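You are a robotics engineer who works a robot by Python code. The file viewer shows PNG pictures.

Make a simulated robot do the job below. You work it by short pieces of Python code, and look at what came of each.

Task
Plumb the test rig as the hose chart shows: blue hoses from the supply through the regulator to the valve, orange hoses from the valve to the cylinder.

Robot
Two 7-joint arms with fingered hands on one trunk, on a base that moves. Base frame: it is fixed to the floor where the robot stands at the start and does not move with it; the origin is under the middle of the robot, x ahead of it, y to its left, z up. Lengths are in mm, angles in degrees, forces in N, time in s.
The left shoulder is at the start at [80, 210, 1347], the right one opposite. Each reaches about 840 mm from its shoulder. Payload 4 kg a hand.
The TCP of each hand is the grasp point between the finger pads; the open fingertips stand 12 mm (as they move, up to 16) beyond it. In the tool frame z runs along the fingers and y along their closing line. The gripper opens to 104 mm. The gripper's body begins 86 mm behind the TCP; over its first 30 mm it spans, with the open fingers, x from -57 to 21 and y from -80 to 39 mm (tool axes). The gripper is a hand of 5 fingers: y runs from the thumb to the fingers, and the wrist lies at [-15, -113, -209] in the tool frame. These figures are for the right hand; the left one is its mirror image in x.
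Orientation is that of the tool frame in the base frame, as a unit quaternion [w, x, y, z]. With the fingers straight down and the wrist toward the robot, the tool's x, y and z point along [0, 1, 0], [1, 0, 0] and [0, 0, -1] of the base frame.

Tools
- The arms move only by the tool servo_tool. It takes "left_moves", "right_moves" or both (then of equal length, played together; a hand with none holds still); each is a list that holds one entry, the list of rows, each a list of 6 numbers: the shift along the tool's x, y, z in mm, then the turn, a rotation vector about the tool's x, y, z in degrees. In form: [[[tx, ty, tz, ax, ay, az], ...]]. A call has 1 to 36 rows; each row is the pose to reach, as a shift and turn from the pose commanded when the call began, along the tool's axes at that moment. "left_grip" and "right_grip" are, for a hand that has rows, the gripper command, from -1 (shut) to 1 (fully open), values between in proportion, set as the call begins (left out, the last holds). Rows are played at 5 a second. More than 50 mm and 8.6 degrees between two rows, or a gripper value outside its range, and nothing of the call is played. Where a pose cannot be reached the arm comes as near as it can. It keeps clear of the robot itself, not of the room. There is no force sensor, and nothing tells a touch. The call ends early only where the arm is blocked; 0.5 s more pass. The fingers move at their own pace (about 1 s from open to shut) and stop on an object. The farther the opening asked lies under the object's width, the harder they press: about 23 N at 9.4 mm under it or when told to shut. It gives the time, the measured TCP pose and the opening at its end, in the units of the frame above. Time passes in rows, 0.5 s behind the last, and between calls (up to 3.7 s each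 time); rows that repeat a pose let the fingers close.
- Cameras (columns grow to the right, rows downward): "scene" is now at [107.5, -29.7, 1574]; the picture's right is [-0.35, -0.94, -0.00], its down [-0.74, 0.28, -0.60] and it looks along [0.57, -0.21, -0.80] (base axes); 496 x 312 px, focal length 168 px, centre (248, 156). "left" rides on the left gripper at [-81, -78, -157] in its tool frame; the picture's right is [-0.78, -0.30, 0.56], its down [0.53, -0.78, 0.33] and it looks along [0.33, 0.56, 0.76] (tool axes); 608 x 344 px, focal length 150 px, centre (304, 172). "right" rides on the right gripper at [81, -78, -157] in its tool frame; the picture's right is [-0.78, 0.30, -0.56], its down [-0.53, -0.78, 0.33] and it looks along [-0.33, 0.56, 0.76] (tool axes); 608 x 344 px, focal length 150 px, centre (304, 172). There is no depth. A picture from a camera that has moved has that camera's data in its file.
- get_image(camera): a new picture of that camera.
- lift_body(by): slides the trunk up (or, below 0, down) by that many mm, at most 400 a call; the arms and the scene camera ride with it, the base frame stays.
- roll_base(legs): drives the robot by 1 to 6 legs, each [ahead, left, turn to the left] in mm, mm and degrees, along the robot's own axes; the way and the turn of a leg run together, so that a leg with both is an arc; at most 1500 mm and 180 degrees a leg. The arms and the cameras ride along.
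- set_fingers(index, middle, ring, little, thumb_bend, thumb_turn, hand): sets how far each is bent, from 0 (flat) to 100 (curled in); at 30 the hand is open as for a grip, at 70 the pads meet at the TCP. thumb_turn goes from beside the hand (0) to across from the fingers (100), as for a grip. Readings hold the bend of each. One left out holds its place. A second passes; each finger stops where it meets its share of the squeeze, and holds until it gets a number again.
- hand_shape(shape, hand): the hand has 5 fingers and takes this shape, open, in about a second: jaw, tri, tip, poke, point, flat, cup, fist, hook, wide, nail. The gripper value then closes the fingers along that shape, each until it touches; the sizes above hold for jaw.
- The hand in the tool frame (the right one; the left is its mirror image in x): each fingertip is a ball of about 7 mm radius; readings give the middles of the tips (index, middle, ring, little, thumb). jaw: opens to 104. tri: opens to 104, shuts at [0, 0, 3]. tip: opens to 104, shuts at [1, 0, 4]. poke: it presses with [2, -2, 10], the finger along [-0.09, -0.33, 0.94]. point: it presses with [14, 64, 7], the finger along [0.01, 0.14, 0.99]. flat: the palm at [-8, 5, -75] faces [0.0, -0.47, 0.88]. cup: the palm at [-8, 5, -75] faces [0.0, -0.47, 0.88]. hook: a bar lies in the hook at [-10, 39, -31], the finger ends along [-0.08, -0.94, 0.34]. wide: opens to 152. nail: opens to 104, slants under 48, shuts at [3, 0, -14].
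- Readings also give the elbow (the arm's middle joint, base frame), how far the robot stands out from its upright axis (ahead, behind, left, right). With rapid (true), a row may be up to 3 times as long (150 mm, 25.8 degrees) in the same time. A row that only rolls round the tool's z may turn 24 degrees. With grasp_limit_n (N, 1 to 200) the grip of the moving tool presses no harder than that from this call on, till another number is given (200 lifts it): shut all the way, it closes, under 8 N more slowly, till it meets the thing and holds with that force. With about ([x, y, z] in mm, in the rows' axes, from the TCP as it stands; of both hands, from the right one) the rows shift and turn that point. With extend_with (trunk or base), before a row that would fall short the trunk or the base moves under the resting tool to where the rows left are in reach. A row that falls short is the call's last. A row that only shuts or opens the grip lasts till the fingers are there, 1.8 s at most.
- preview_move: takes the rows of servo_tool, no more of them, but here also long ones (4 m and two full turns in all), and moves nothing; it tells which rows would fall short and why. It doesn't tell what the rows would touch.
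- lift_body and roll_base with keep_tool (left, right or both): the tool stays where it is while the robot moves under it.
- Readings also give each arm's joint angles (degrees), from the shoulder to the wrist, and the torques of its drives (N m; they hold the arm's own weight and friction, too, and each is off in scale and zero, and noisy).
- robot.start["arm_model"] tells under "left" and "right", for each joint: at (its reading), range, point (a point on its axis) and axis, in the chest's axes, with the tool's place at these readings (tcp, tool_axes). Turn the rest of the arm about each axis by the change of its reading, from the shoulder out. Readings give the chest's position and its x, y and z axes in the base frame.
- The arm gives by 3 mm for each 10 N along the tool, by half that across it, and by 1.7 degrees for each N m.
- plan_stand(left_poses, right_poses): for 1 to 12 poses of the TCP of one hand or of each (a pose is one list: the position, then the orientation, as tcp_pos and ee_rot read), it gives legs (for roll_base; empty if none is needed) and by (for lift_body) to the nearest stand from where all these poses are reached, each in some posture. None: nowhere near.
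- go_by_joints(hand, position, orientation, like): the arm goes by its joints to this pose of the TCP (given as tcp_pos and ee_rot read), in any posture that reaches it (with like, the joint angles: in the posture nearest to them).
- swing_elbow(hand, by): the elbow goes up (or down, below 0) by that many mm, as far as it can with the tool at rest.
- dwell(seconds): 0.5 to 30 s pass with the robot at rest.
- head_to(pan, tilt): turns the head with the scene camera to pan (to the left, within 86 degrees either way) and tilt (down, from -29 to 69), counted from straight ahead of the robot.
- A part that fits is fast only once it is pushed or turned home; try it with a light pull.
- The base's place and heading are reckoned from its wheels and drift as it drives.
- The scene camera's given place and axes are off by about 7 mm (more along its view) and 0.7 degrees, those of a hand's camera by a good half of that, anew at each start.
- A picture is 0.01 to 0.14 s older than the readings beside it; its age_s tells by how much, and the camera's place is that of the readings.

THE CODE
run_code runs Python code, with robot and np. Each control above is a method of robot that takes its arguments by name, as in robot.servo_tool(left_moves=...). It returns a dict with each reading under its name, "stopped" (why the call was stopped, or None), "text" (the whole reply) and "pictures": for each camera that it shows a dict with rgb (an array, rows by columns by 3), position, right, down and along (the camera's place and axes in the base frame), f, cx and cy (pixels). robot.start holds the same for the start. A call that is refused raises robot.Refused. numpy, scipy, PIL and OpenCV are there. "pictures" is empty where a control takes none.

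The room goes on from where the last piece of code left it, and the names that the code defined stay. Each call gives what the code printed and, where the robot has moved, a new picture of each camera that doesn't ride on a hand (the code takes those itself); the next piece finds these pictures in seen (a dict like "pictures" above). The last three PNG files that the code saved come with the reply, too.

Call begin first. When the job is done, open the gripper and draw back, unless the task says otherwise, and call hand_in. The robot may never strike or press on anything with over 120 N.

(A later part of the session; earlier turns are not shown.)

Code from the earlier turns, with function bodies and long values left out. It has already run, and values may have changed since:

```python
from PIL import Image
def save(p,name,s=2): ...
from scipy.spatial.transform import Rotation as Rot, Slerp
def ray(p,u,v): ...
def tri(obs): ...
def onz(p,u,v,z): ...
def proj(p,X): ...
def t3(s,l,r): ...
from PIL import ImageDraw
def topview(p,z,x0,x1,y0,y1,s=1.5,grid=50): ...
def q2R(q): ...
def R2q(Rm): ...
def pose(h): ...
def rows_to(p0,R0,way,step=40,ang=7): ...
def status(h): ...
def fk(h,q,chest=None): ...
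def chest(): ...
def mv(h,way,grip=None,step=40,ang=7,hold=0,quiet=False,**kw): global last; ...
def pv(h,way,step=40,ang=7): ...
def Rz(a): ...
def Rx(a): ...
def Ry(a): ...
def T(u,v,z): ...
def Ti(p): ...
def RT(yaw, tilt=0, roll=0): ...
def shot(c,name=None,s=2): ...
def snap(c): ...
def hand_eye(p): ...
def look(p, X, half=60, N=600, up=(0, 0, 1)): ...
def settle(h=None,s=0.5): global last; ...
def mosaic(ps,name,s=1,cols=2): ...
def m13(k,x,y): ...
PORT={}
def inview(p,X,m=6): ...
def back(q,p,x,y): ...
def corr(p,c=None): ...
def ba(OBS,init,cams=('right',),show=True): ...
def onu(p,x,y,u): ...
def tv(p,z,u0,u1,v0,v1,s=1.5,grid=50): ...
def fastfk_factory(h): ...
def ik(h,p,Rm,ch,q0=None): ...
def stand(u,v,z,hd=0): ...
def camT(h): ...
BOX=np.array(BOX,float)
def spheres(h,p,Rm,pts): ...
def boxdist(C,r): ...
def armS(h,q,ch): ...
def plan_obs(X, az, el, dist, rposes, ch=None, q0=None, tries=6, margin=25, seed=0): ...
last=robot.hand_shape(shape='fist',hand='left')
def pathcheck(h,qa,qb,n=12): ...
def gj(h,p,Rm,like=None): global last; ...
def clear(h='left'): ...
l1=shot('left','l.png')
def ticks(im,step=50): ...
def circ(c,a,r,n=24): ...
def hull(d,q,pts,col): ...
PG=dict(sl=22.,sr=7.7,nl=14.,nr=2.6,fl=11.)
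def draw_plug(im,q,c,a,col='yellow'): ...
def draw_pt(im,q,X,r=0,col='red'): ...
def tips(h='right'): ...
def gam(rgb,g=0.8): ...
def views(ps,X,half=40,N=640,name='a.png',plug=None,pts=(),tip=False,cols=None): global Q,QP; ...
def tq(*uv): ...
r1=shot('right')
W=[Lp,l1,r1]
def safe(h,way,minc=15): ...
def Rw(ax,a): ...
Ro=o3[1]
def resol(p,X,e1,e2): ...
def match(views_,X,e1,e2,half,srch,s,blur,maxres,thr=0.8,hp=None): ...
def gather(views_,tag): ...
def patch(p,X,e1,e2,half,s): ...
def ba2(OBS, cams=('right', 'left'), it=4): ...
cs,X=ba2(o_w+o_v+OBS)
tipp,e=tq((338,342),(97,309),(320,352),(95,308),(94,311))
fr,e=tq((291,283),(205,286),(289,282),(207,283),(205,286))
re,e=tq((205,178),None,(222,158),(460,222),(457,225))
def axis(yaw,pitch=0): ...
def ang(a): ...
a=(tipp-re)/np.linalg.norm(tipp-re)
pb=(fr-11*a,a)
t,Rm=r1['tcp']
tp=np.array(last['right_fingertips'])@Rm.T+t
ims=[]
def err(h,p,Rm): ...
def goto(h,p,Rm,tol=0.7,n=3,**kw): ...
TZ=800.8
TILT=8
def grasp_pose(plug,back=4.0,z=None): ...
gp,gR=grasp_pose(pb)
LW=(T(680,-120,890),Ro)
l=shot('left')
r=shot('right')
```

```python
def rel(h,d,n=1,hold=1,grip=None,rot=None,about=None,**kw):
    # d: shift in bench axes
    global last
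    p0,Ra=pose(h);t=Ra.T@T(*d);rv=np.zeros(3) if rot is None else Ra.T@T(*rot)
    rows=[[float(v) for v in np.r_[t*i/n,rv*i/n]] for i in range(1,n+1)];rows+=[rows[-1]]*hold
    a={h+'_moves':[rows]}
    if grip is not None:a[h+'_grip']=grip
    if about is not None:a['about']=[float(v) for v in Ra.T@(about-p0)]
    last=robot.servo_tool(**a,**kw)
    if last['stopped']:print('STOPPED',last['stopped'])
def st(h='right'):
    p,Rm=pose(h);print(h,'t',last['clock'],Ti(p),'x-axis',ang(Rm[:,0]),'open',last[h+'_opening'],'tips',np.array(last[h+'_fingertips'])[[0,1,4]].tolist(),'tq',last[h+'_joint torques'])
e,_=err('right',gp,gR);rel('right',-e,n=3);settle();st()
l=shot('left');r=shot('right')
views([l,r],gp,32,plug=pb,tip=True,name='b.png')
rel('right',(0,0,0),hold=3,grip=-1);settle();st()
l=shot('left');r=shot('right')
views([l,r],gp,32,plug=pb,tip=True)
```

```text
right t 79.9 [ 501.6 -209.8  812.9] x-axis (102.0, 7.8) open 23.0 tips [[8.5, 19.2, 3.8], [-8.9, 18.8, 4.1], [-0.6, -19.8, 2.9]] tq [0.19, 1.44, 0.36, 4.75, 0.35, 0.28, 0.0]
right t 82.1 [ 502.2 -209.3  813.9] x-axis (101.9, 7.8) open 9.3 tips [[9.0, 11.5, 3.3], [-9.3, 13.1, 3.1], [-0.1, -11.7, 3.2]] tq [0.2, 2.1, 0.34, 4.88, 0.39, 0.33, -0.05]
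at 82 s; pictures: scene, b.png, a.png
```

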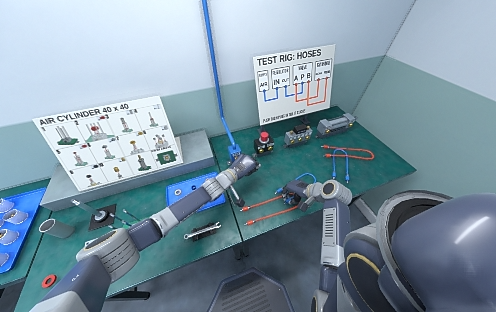

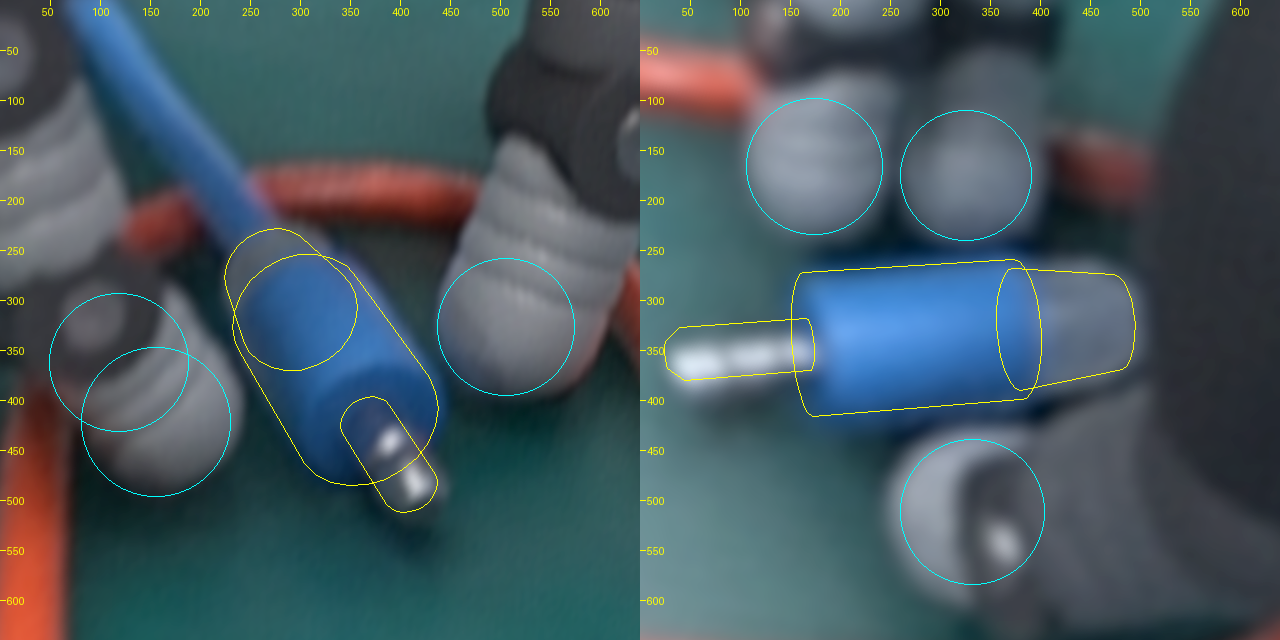

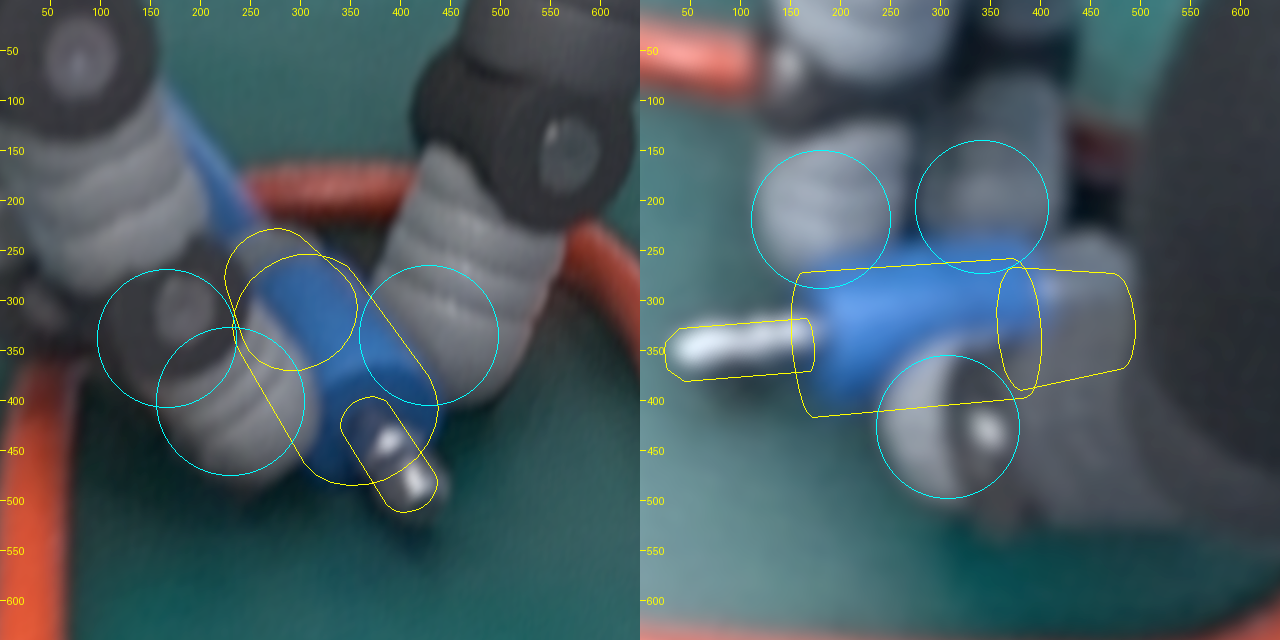

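```python
rel('right',(0,0,0),hold=2,grip=-0.55)
gp,gR=grasp_pose(pb,back=4.5)
goto('right',gp,gR,tol=0.8);st()
rel('right',(0,0,0),hold=3,grip=-1);settle();st()
l=shot('left');r=shot('right')
views([l,r],gp,32,plug=pb,tip=True,name='b.png')
rel('right',(0,0,25),n=4);settle();st()
l=shot('left');r=shot('right')
views([l,r],pose('right')[0]+pb[1]*8,32,tip=True)
```

```text
right at [ 502.6 -212.9  813.5] err [ 0.9 -0.3  0.9] [-0.1 -0.1 -0. ] it 3 open 25.0
right t 87.2 [ 502.6 -212.9  813.5] x-axis (101.6, 7.9) open 25.0 tips [[7.6, 18.5, 4.3], [-9.4, 21.1, 3.7], [-0.4, -19.9, 2.2]] tq [0.87, 0.76, 0.6, 3.29, -0.43, 0.37, -0.06]
right t 89.4 [ 501.7 -212.2  811.7] x-axis (101.6, 7.8) open 10.2 tips [[8.4, 11.0, 3.6], [-9.6, 11.8, 2.0], [0.4, -10.9, 3.1]] tq [0.52, 0.83, 0.49, 3.72, -0.2, 0.02, -0.08]
right t 91.4 [ 500.8 -212.   834.1] x-axis (101.4, 8.0) open 9.7 tips [[9.3, 11.0, 3.5], [-8.8, 12.5, 4.1], [-0.7, -11.8, 2.4]] tq [0.03, 2.54, 0.3, 5.52, 0.7, 0.44, 0.02]
at 91 s; pictures: scene, b.png, a.png
```

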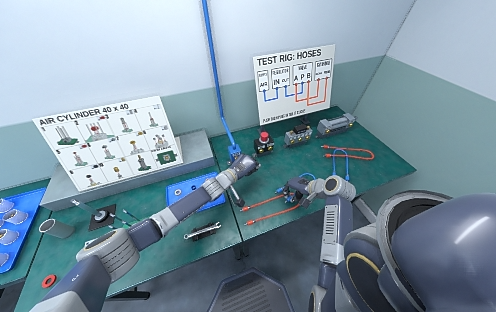

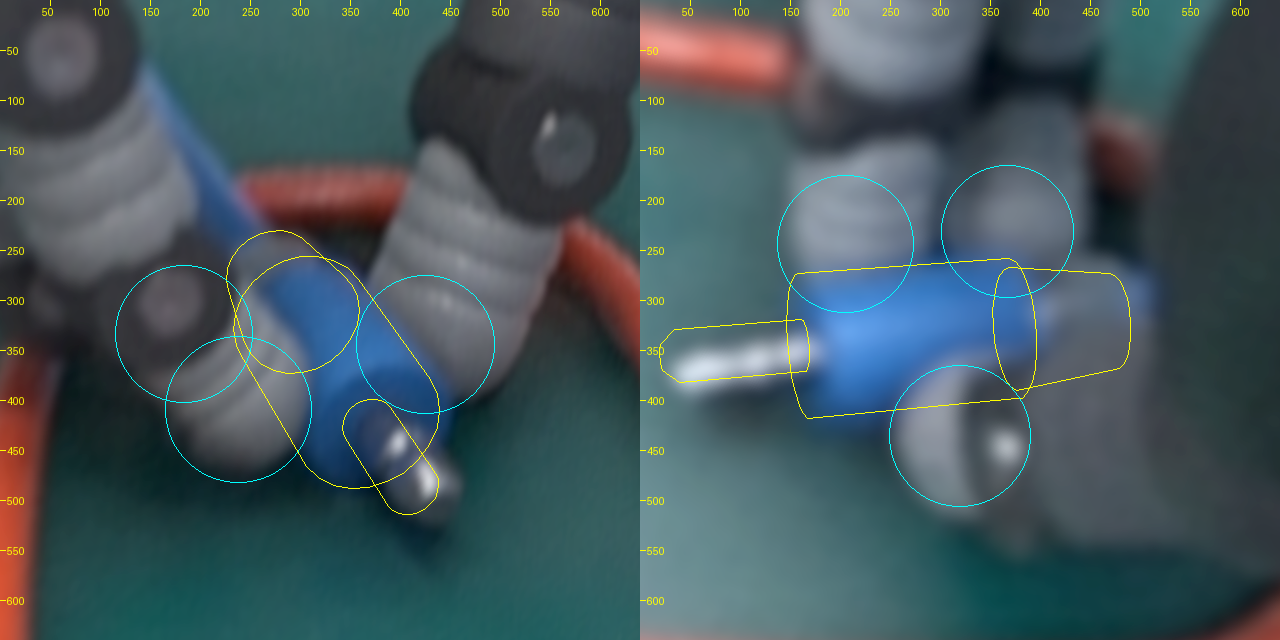

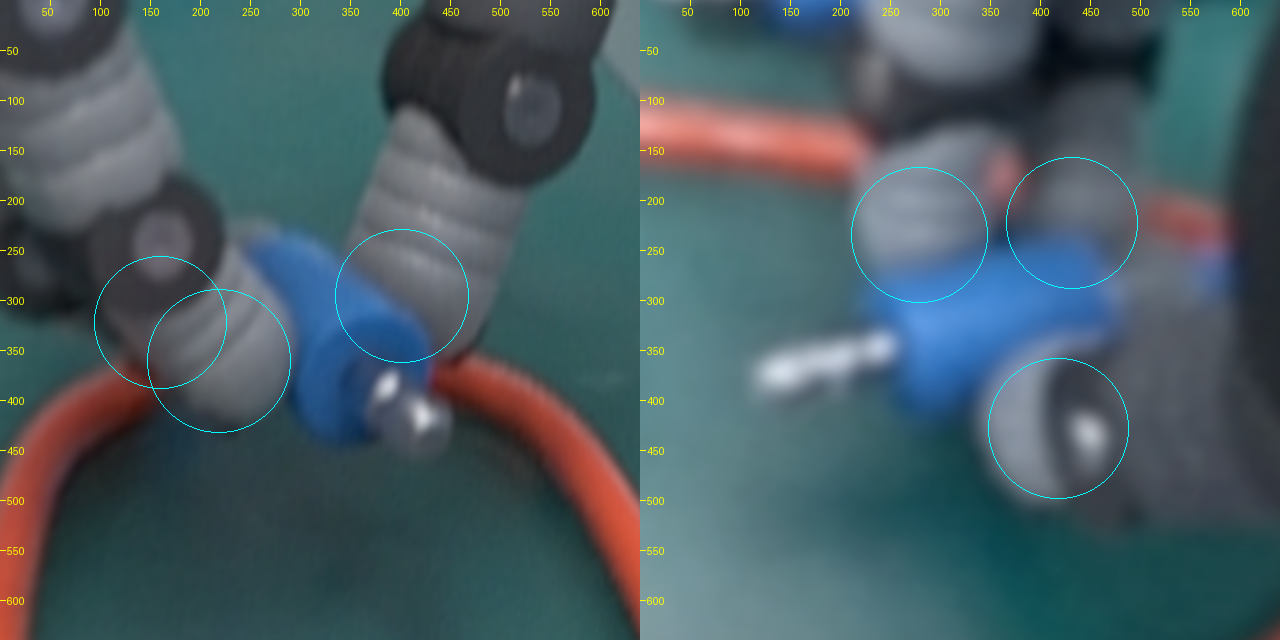

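```python
def plug_from(tip_uv,fr_uv):
    t,e1=tq(*tip_uv);f,e2=tq(*fr_uv);a=(t-f)/np.linalg.norm(t-f)
    print('tip',Ti(t),e1,'front',Ti(f),e2,'len',round(np.linalg.norm(t-f),1),'ang',ang(a))
    return f-11*a,a
def inhand(pl,tp=None):
    t,Rm=tp or pose('right');return Rm.T@(pl[0]-t),Rm.T@pl[1]
def outhand(ih,tp=None):
    t,Rm=tp or pose('right');return Rm@ih[0]+t,Rm@ih[1]
PG.update(nr=3.0,nl=14.5)
pl=plug_from([(428,432),(110,376)],[(362,380),(250,345)]);IH=inhand(pl);print(IH[0],IH[1]*100)
settle(s=5);st()
l=shot('left');r=shot('right')
views([l,r],pose('right')[0]+pb[1]*8,32,plug=outhand(IH))
save(l,'b.png')
```

```text
tip [ 491.9 -183.6  831.6] [0.4, 0.4] front [ 496.5 -197.3  830.9] [0.7, 0.7] len 14.5 ang (108.5, 2.6)
[3.8 0.1 4.3] [ 98.8 -12.2   9.2]
right t 96.4 [ 500.8 -212.   834. ] x-axis (101.4, 8.0) open 8.8 tips [[8.9, 9.5, 4.6], [-8.8, 11.9, 2.5], [0.4, -13.3, 2.4]] tq [0.01, 2.69, 0.19, 5.52, 0.71, 0.42, 0.02]
at 96 s; pictures: scene, a.png, b.png
```

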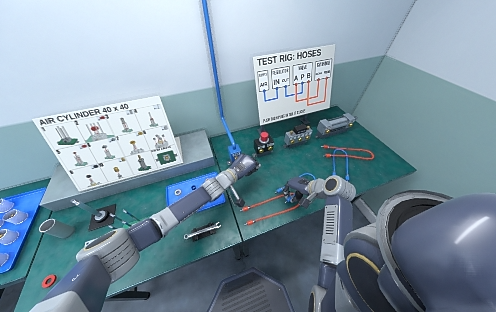

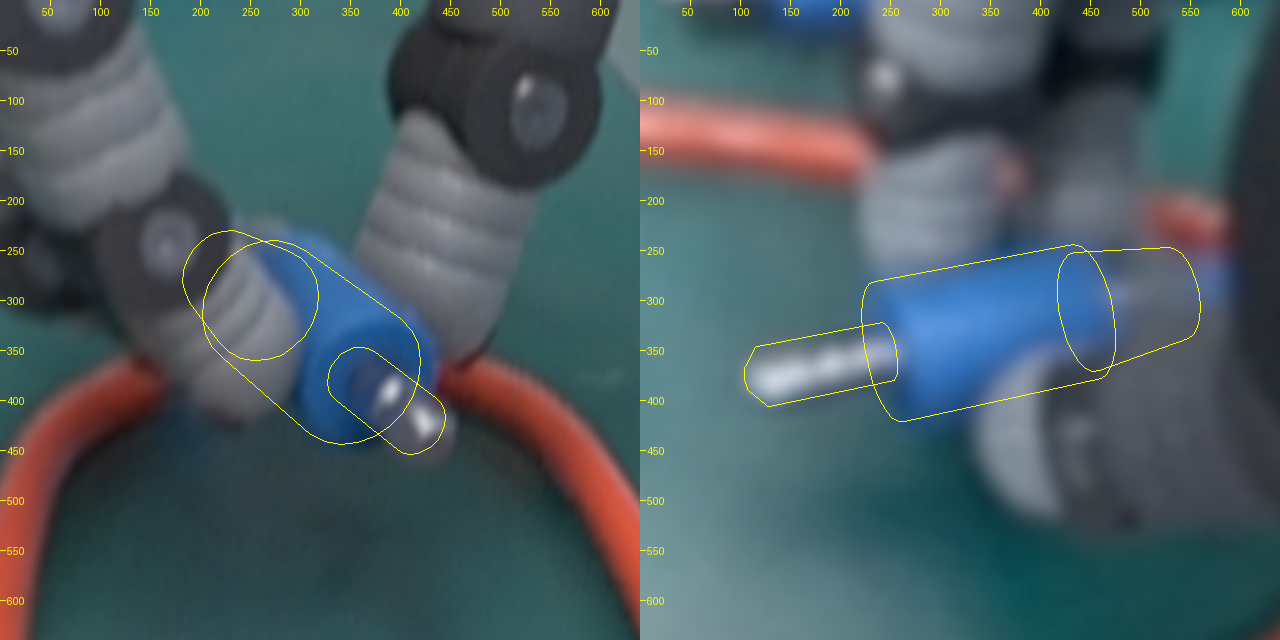

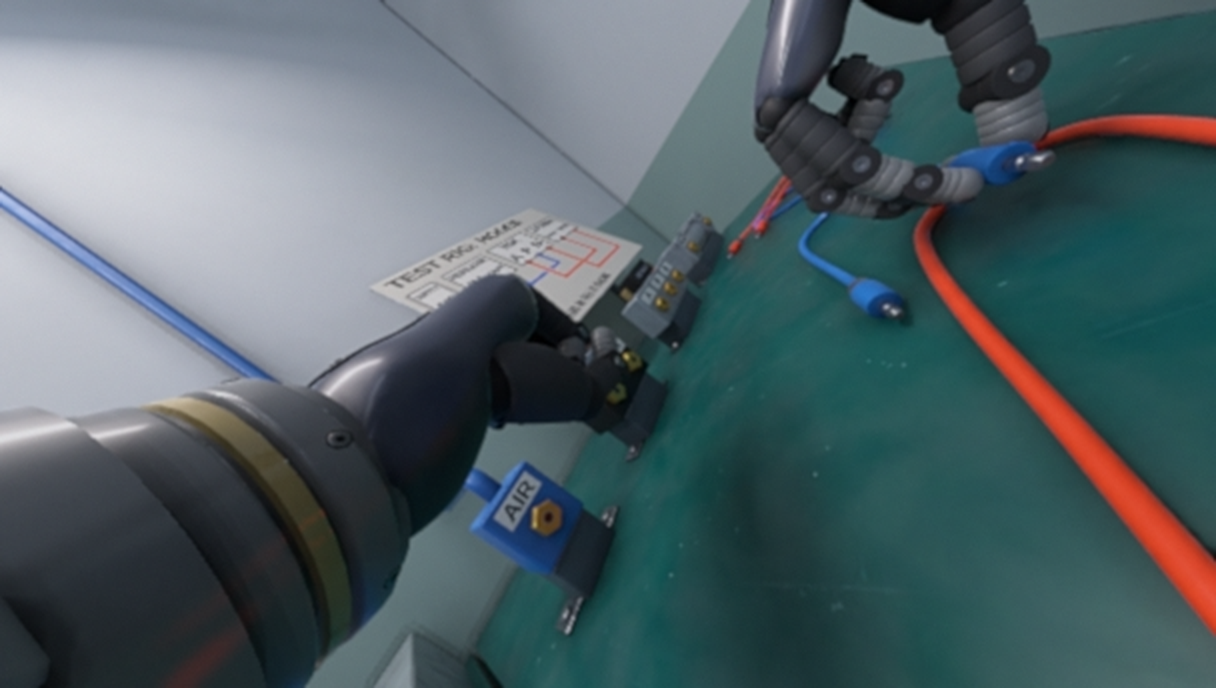

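```python
BOX[0,1,2]=806
PT={k:X[k].copy() for k in PORT}  # old stand
PW={'AIR':T(762.5,-57,860.2),'IN':T(763.2,-185.5,859.7),'OUT':T(763.2,-237,859.5)}
def insposes(P_): return [(P_-T(14,0,-4),RT(-5,8)),(P_-T(65,0,-4),RT(-5,8))]
o1=plan_obs(PW['AIR'],62,22,150,insposes(PW['AIR']),q0=np.array([-4.8,40.2,-29.7,34.3,4.9,24.5,-9.]),tries=3)
way=[(T(690,-50,960),Ro),(T(770,65,1000),o1[1]),(o1[0],o1[1])]
print(safe('left',way));pv('left',way)
```

```text
cost 1.85 q [ -6.   40.2 -29.8  32.5   5.1  26.1  -8.9] tcp [874.6  54.3 923.8] cam [681.   65.7 907.9] D 155 uv [490.2  97.5] clear 24.0 34.0 120.0 ztool [ 84.9 -22.2 -48. ]
safe? [ 24.  150.5   0. ] rows 13 q [ -4.9  40.6 -33.8  32.4  10.   26.3 -10.8]
True
every row is in reach
left fingertips at the last pose, as now bent (base frame): [[805.0, 181.0, 944.0], [810.0, 195.0, 949.0], [810.0, 210.0, 955.0], [810.0, 221.0, 962.0], [843.0, 153.0, 939.0]]
at 96 s; pictures: scene
```

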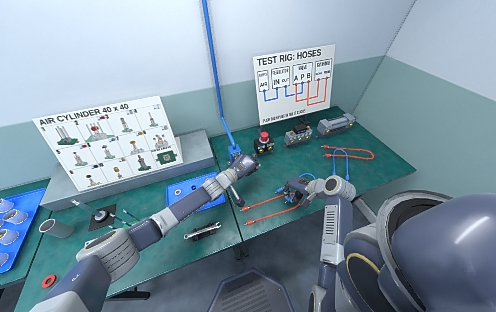

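```python
mv('left',way[:2]);clear()
mv('left',way[2:],step=25);clear()
mv('right',[(T(505,-190,862),RT(100,8)),(T(560,-130,864),RT(70,8))],step=20,ang=5);st()
S=shot('scene');r=shot('right','r.png');l=shot('left','l.png')
```

```text
left t 98.6 tcp [753.  173.1 998.5] open 96.2 J [ 14.5  19.2 -44.1  79.7   3.    1.3 -12.4] elb [256.1, 378.8, 979.7] stop None
[(52, 237)]
left t 100.3 tcp [862.  175.8 923.8] open 96.2 J [ -3.8  41.8 -38.3  31.3  15.3  27.3 -12.4] elb [368.5, 357.7, 1036.2] stop None
[(21, 266)]
right t 102.9 tcp [572.  -52.6 864.3] open 10.2 J [ -7.8  -9.4  10.4 113.8  -2.8 -67.1  20.2] elb [166.3, -96.9, 977.7] stop None
right t 102.9 [ 559.1 -131.7  864.3] x-axis (69.7, 7.8) open 10.2 tips [[7.9, 9.3, 2.9], [-9.3, 10.8, 2.4], [0.4, -13.3, 2.4]] tq [0.4, 2.49, 0.22, 5.91, -0.03, 0.95, -0.04]
at 103 s; pictures: scene, r.png, l.png
```

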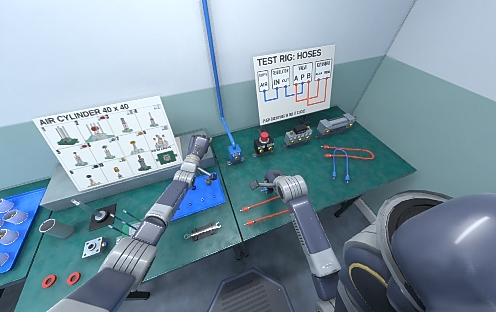

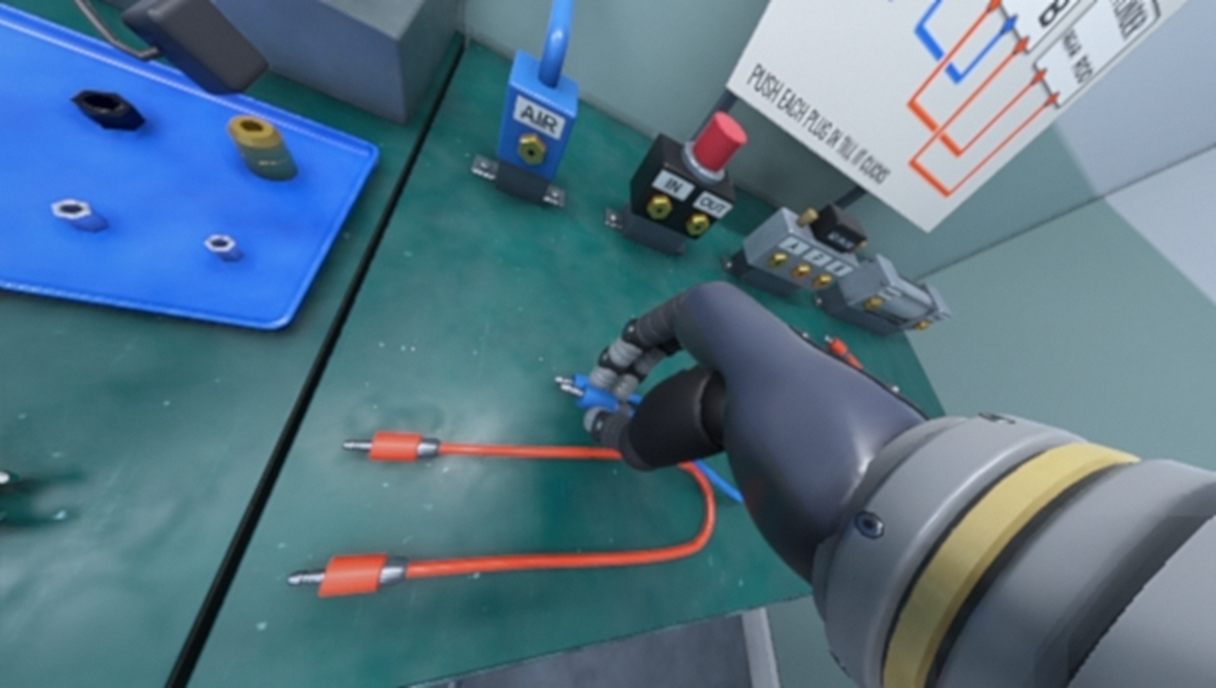

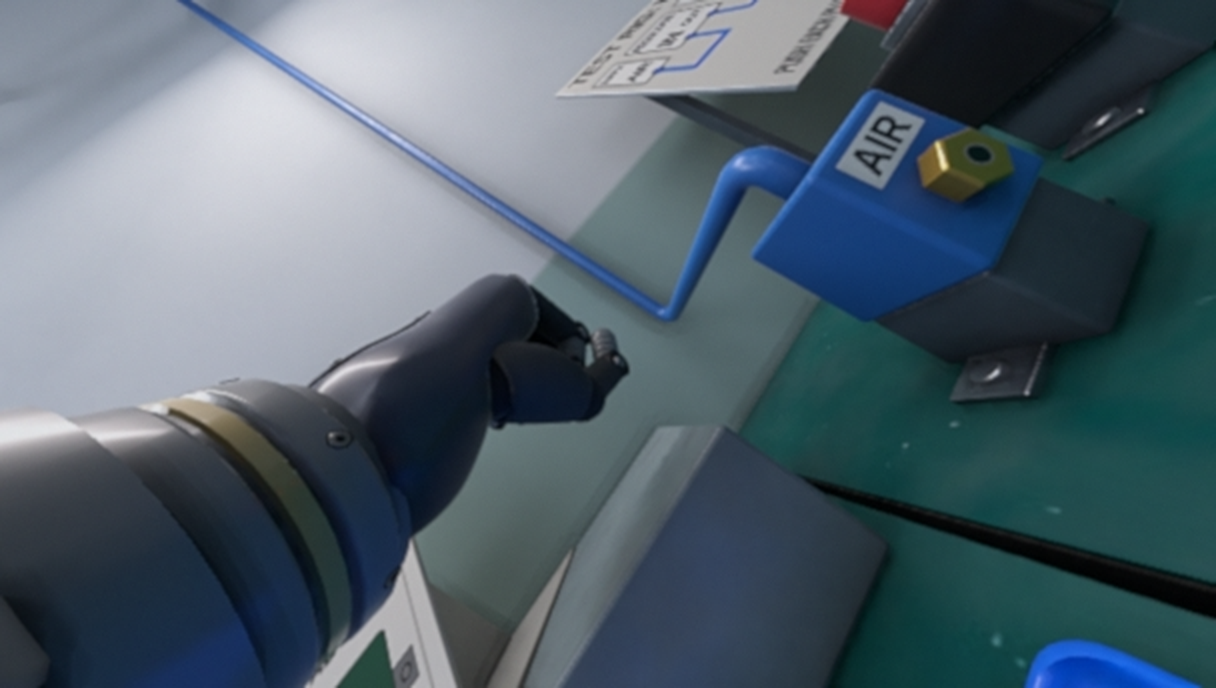

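```python
o1=plan_obs(PW['AIR']-T(28,0,0),72,22,150,insposes(PW['AIR']),q0=np.array(last['left_joint angles']),tries=2)
if safe('left',[(o1[0],o1[1])],10): mv('left',[(o1[0],o1[1])],step=20,ang=4);clear()
def tool_for(tip_at,IH,dirv=None,Rbase=None):
    # tool pose that puts the plug tip at tip_at with its axis along dirv
    if dirv is None:dirv=axis(0)
    Rm=RT(0,TILT) if Rbase is None else Rbase
    for _ in range(3):
        a=Rm@IH[1];dy=ang(dirv)[0]-ang(a)[0];Rm=Rz(dy)@Rm
        a=Rm@IH[1];c=np.cross(a,dirv);Rm=Rot.from_rotvec(c).as_matrix()@Rm
    return tip_at-Rm@(IH[0]+IH[1]*(11+PG['nl'])),Rm
p_,R_=tool_for(PW['AIR']-T(25,0,0),IH);print(Ti(p_),ang(R_[:,0]))
mv('right',[(T(620,-85,866),RT(35,8)),(p_-T(20,0,0),R_),(p_,R_)],step=20,ang=5,hold=1);settle();st()
l=shot('left','l.png');r=shot('right','r.png')
```

```text
cost 2.03 q [ -0.5  41.5 -44.2  34.5  13.2  24.4  -6. ] tcp [867.2  50.4 919.4] cam [673.9  72.1 912.3] D 152 uv [520.8  79.6] clear 24.0 34.0 137.0 ztool [ 81.3 -26.9 -51.7]
safe? [ 23.9 172.8   0. ] rows 1 q [ -0.5  41.5 -44.2  34.5  13.2  24.4  -5.9]
left t 103.6 tcp [851.5 172.4 919.5] open 96.2 J [  0.3  40.9 -44.2  35.6  12.5  24.3  -5.6] elb [366.3, 372.7, 1032.3] stop None
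[(22, 174)]
[707.9 -56.4 864.1] (-7.0, 5.4)
right t 107.8 tcp [709.7  44.2 861.2] open 9.6 J [ -24.3   44.9    6.1   46.9  -40.7 -102.2  112.9] elb [400.8, 25.1, 1038.8] stop None
right t 108.3 [708.9 -55.  861.3] x-axis (-6.7, 5.6) open 9.6 tips [[6.8, 9.7, 2.7], [-9.3, 10.8, 2.4], [-1.6, -13.2, 2.6]] tq [-0.01, 10.81, -0.49, 5.03, -0.8, -0.17, 0.03]
at 108 s; pictures: scene, l.png, r.png
```

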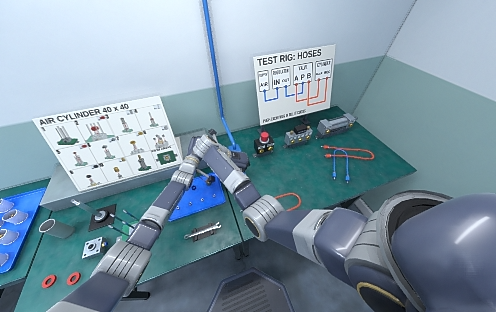

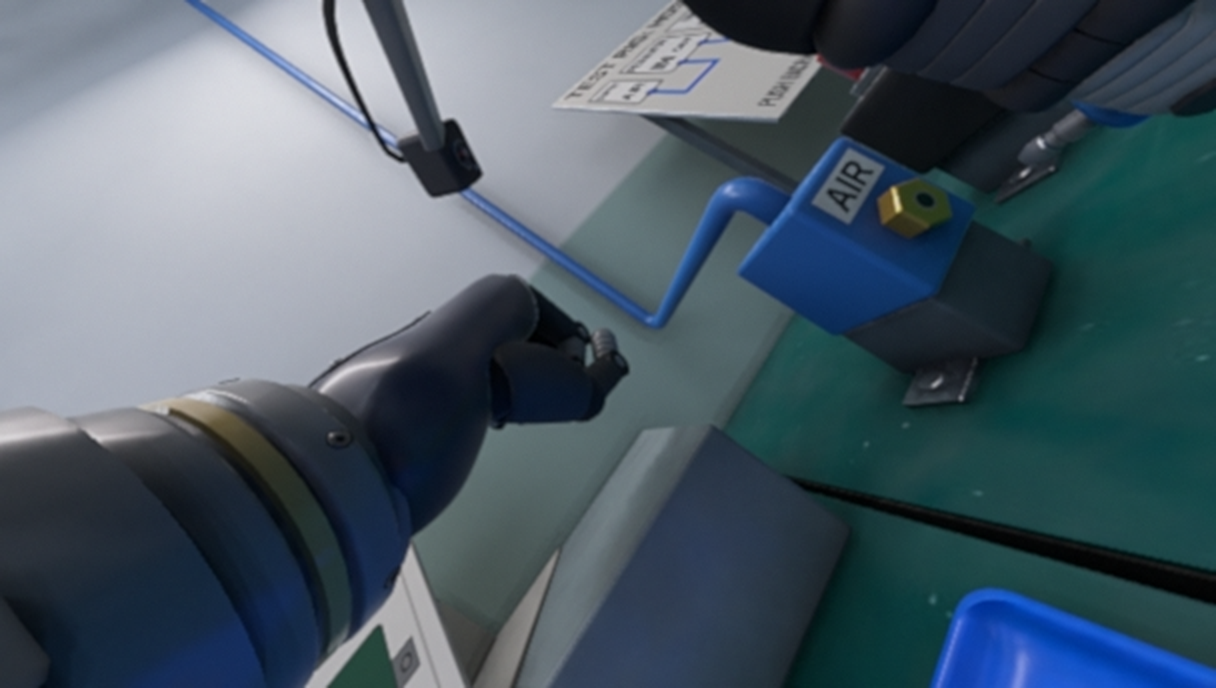

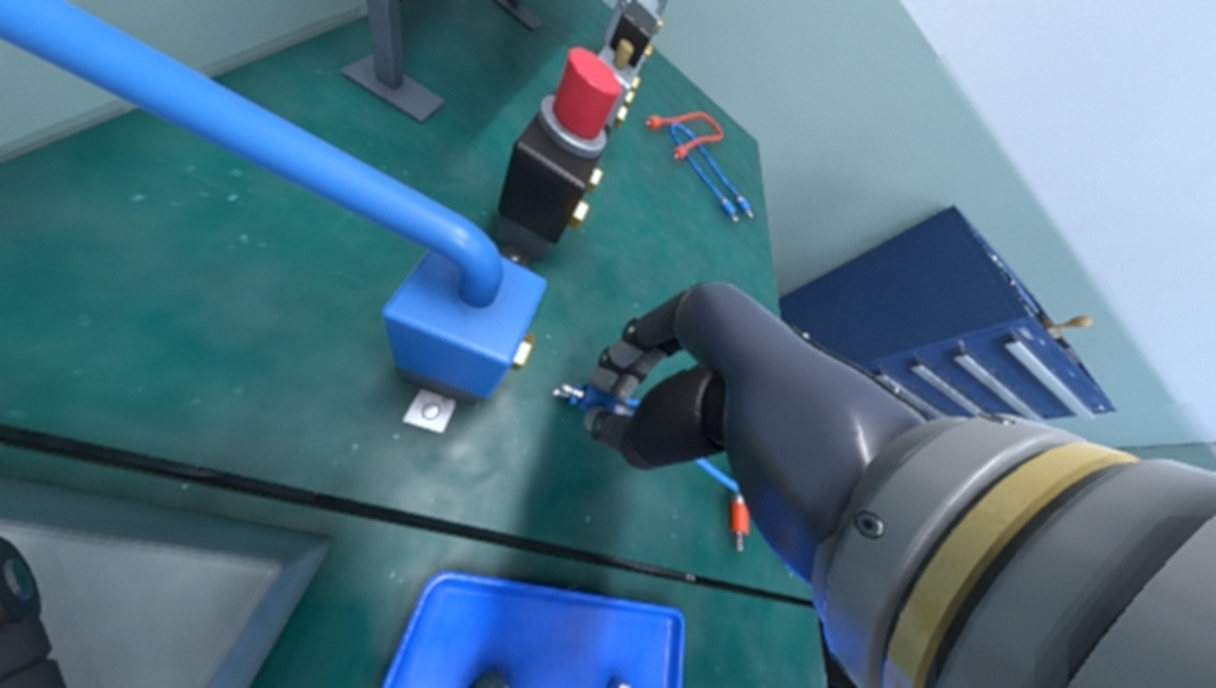

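```python
def draw_port(im,q,c,col='red'):
    d=ImageDraw.Draw(im);t=np.radians(np.arange(7)*60+90);R_=11.3
    for du in(0,7):
        pts=c+np.array([T(du,R_*np.cos(x),R_*np.sin(x)) for x in t]);d.line([tuple(x) for x in proj(q,pts)],fill=col)
    d.line([tuple(x) for x in proj(q,circ(c,axis(0),3.0))],fill=col)
def pviews(ps,X,half=32,N=700,name='a.png',plug=None,port=None,g=0.65):
    global Q,QP
    Q=[];QP=list(ps);ims=[]
    for p in ps:
        pc=corr(p);a=X-pc['position'];a/=np.linalg.norm(a)
        q=look(pc,X,half,N,up=(0,0,1) if a[2]>-0.75 else T(0,-1,0));Q.append(q);im=Image.fromarray(gam(q['rgb'],g))
        if plug is not None:draw_plug(im,q,*plug)
        if port is not None:draw_port(im,q,port)
        ims.append(ticks(im))
    mosaic(ims,name,1,len(ims))
pviews([l,r],PW['AIR']-T(22,0,0),36,plug=outhand(IH),port=PW['AIR'])
```

```text
at 108 s; pictures: a.png
```

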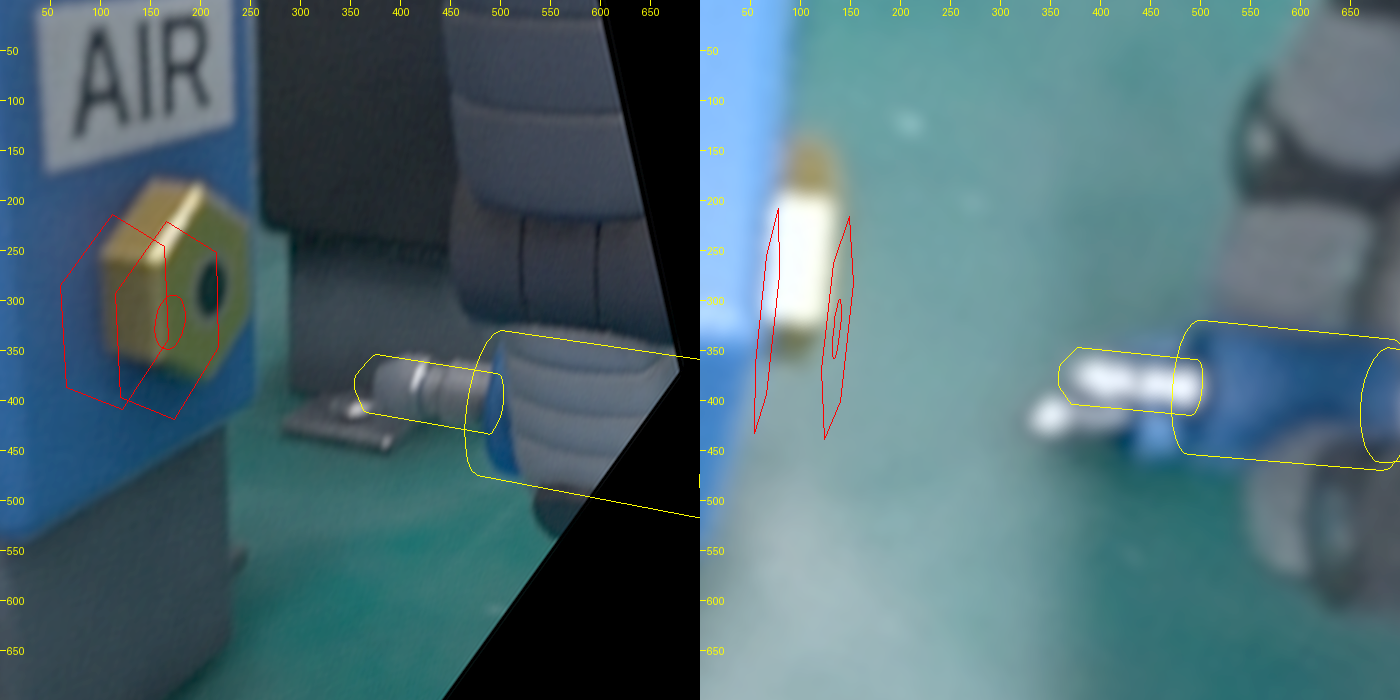

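```python
print(last['robot x, y, heading'],Ti(chest()[0]),last['chest axes'])
hp,e=tq((212,288),(129,255));print('hole',Ti(hp),e)
pl=plug_from([(376,383),(368,378)],[(512,403),(505,392)])
print(inhand(pl)[0],inhand(pl)[1]*100)
pviews([l,r],PW['AIR']-T(22,0,0),36,plug=pl,port=hp)
```

```text
[130.2, 116.2, 6.9] [ 146.2   98.6 1268.1] [[0.9926, 0.1216, -0.0031], [-0.1216, 0.9926, -0.0002], [0.0031, 0.0005, 1.0]]
hole [763.1 -65.  861.7] [0.9, 0.9]
tip [737.4 -55.6 857.3] [0.5, 0.5] front [722.4 -55.3 857.7] [0.5, 0.5] len 14.9 ang (-1.3, -1.4)
[ 2.2 -0.2  3.6] [98.8 -9.6 12.2]
at 108 s; pictures: a.png
```

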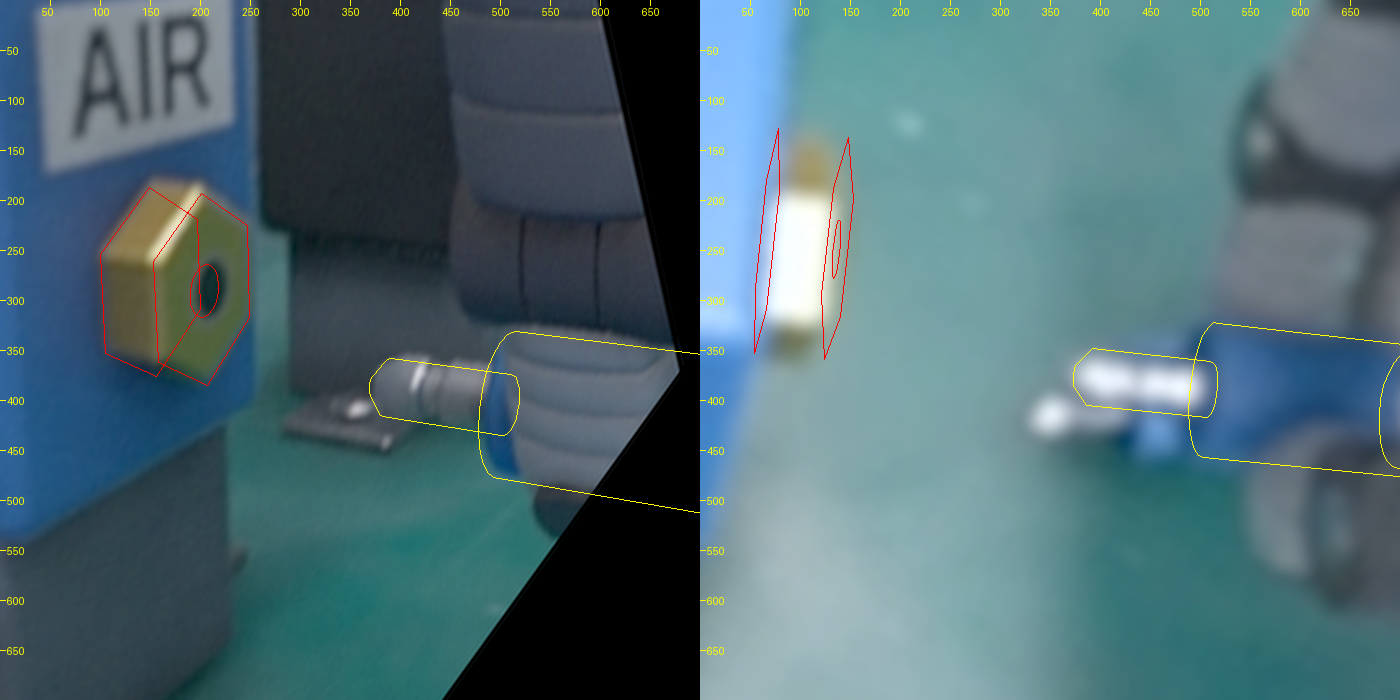

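```python
IH=inhand(pl);HP=hp
p_,R_=tool_for(HP-T(5,0,0),IH);print(Ti(p_),ang(R_[:,0]))
goto('right',p_,R_,tol=0.6)
l=shot('left');r=shot('right')
pviews([l,r],HP-T(10,0,0),24,plug=outhand(IH),port=HP,name='b.png')
pviews([l,r],HP-T(10,0,0),24)
```

```text
[730. -65. 865.] (-5.5, 7.0)
right at [730.7 -66.  866.4] err [ 0.7 -1.   1.4] [-0.4 -0.5  0.2] it 3 open 10.2
at 112 s; pictures: scene, b.png, a.png
```

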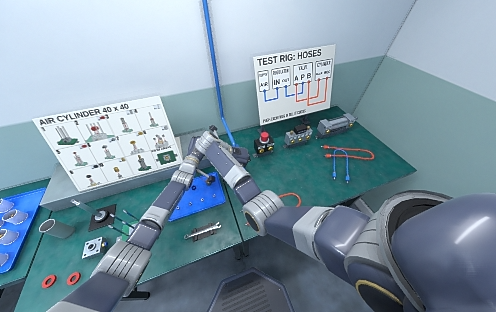

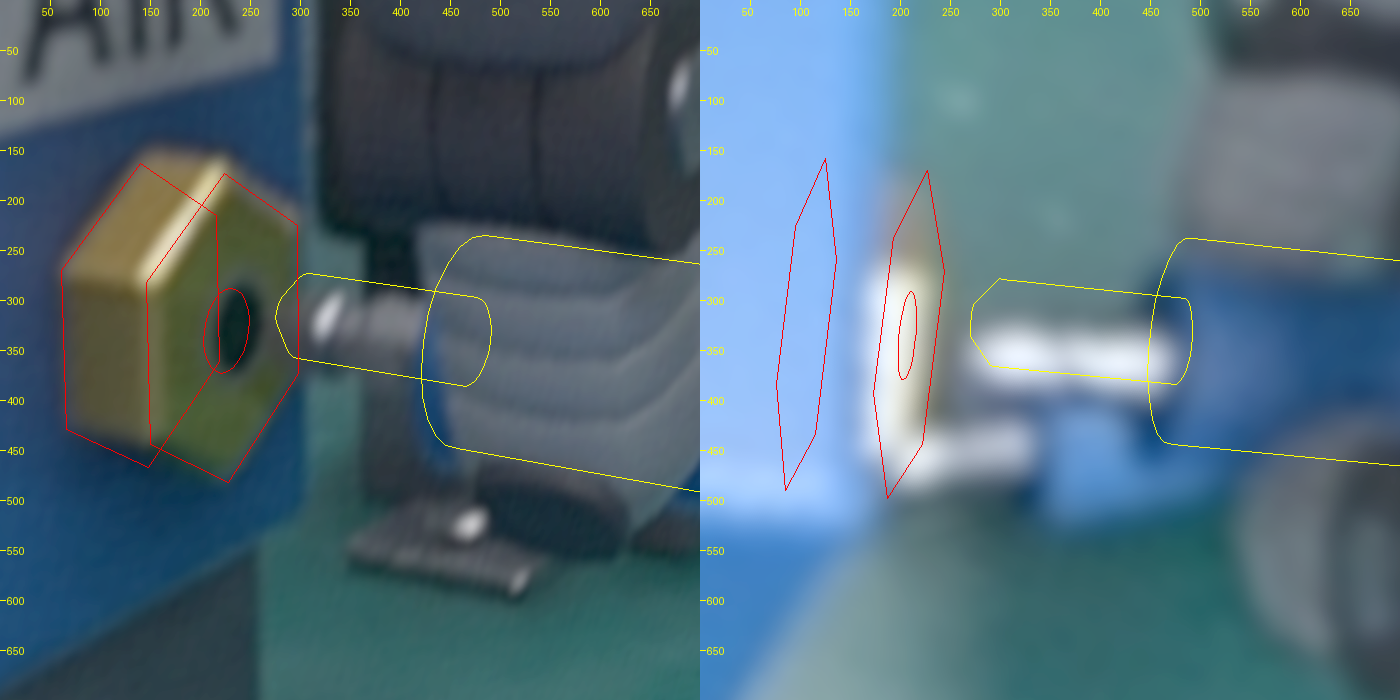

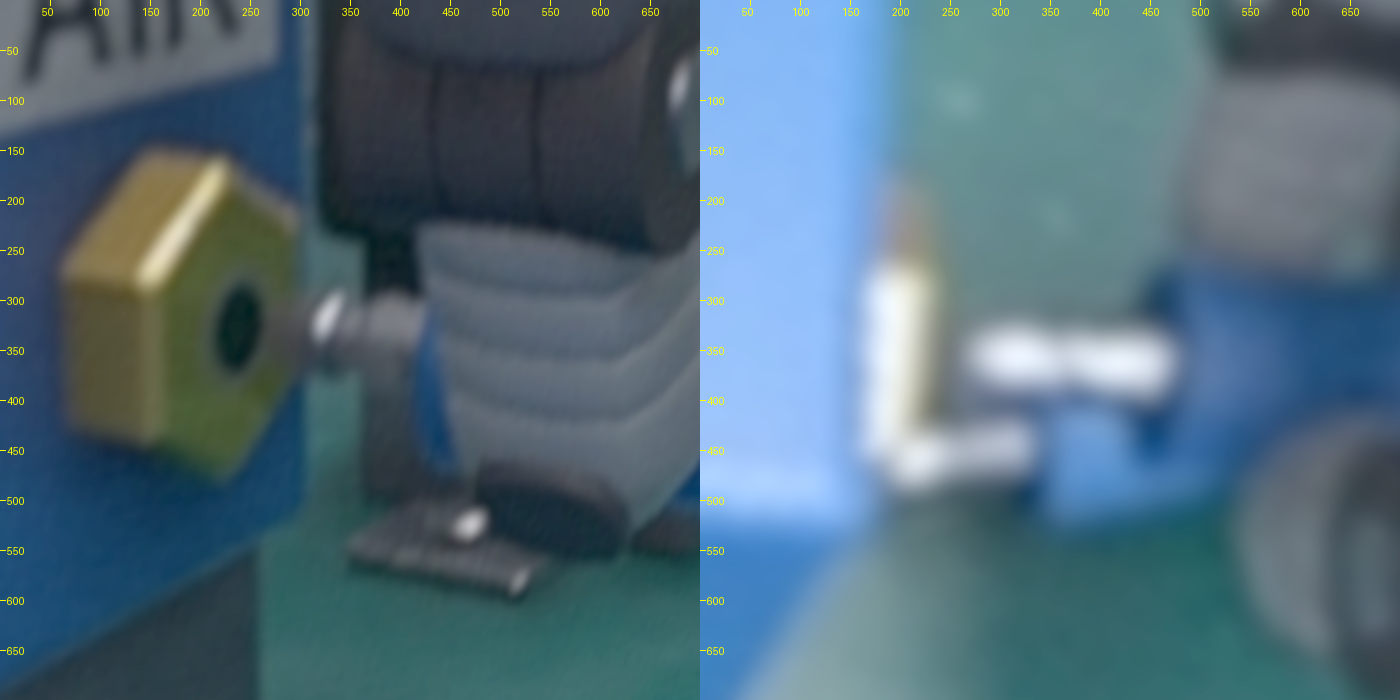

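```python
hp,e=tq((238,328),(208,335));print('hole',Ti(hp),e)
pl=plug_from([(270,327),(265,352)],[(470,352),(480,366)])
tipw=pl[0]+pl[1]*(11+PG['nl']);print('offset',Ti(hp-tipw));st()
```

```text
hole [762.8 -65.4 861.7] [0.4, 0.4]
tip [759.2 -64.  862.6] [0.2, 0.2] front [743.9 -64.5 862.8] [0.3, 0.3] len 15.2 ang (1.8, -0.7)
offset [ 4.4 -1.3 -1. ]
right t 111.7 [730.7 -66.  866.4] x-axis (-5.2, 7.6) open 10.2 tips [[6.8, 9.7, 2.7], [-9.3, 10.8, 2.4], [-1.6, -13.2, 2.6]] tq [-0.1, 11.22, -0.48, 5.17, -0.83, -0.13, 0.0]
at 112 s; pictures: none, as the robot has not moved
```

```python
def creep(line,us,gain=0.6):
    # line: (v,z) wanted for the TCP reading; us: list of forward steps
    for du in us:
        p=Ti(pose('right')[0]);rel('right',(du,gain*(line[0]-p[1]),gain*(line[1]-p[2])),hold=0)
        p=Ti(pose('right')[0]);print(' ',p,ang(pose('right')[1][:,0]),last['right_opening'],np.array(last['right_joint torques']))
        if last['stopped']:break
LINE=(-67.3,865.4)
creep(LINE,[1,1.5,2,2,3])
settle();st()
l=shot('left');r=shot('right')
pviews([l,r],HP-T(10,0,0),24)
```

```text
[732.2 -67.6 865.8] (-5.2, 7.6) 10.2 [ 0.4 11.  -0.6  5.3 -0.8 -0.2 -0. ]
  [734.7 -67.2 864.5] (-5.2, 7.4) 10.2 [ 0.3 11.8 -0.6  5.1 -0.8 -0.1  0. ]
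  [735.  -67.8 865. ] (-5.2, 7.4) 10.2 [ 0.3 11.3 -0.6  5.5 -0.8 -0.1 -0. ]
  [737.1 -66.6 865.3] (-5.2, 7.4) 10.9 [ 0.7 12.  -0.6  5.5 -1.1  0.2  0.1]
  [738.5 -66.7 865.7] (-5.2, 7.3) 10.4 [ 0.9 13.1 -0.7  5.8 -1.1  0.7  0.2]
right t 115.6 [738.3 -67.2 865.7] x-axis (-5.3, 7.2) open 9.7 tips [[6.9, 8.1, 2.9], [-7.5, 10.8, 2.1], [-2.0, -13.2, 2.7]] tq [0.3, 13.08, -0.78, 5.64, -1.0, 0.82, 0.17]
at 116 s; pictures: scene, a.png
```

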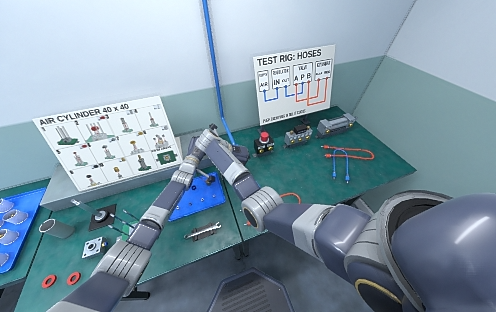

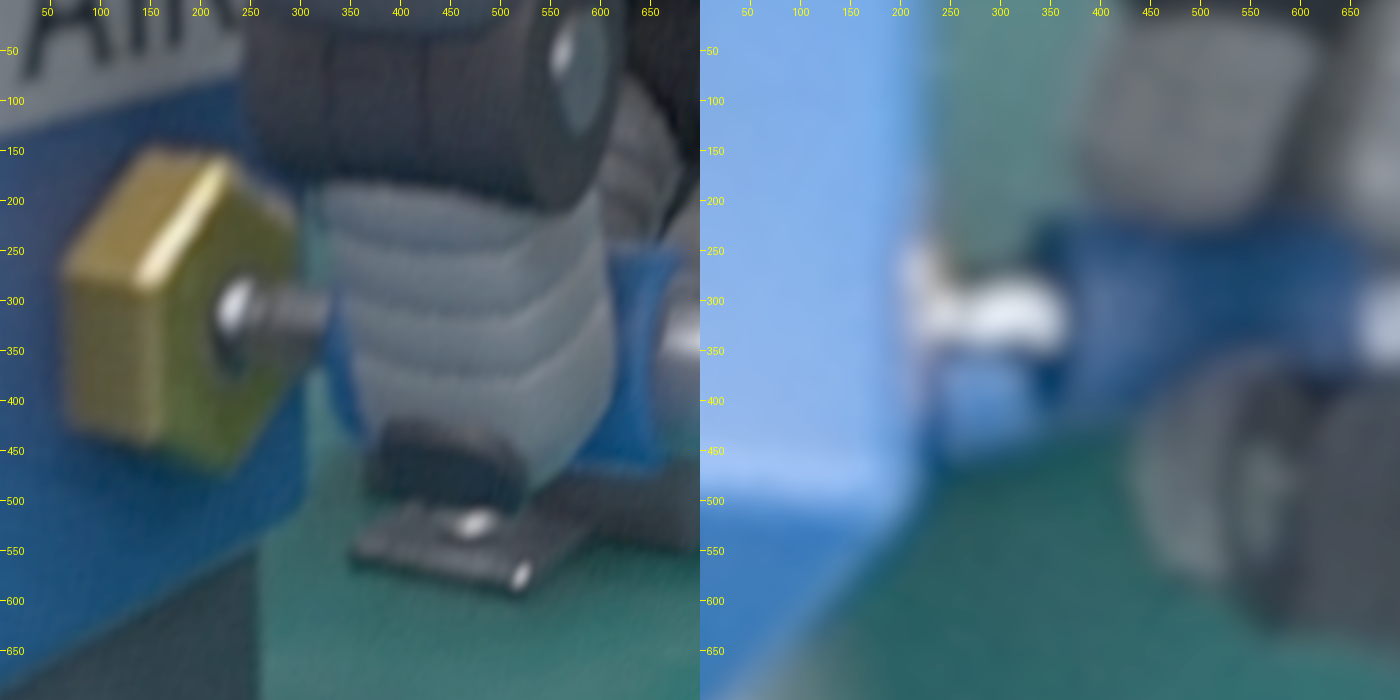

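```python
LINE=(-67.3,865.1)
creep(LINE,[2,2,2,2],gain=0.4)
settle();st()
l=shot('left');r=shot('right')
pviews([l,r],HP-T(10,0,0),24)
```

```text
[740.  -68.5 865.8] (-5.3, 7.1) 9.7 [ 0.4 14.  -0.9  6.1 -1.2  1.5  0.3]
  [741.3 -68.9 866. ] (-5.3, 7.0) 9.4 [-0.2 14.5 -1.1  6.1 -1.   2.1  0.3]
  [745.  -67.1 866.9] (-5.3, 7.1) 10.0 [ 1.9 14.6 -1.   6.4 -1.4  2.1  0.4]
  [744.3 -66.3 865.7] (-5.4, 7.0) 10.0 [ 1.4 14.5 -0.9  6.5 -1.4  2.4  0.4]
right t 118.3 [744.3 -66.2 865.7] x-axis (-5.4, 7.0) open 10.1 tips [[7.2, 8.0, 1.6], [-10.3, 11.5, 2.6], [-2.1, -13.5, 3.4]] tq [1.31, 14.38, -0.89, 6.49, -1.36, 2.46, 0.38]
at 118 s; pictures: scene, a.png
```

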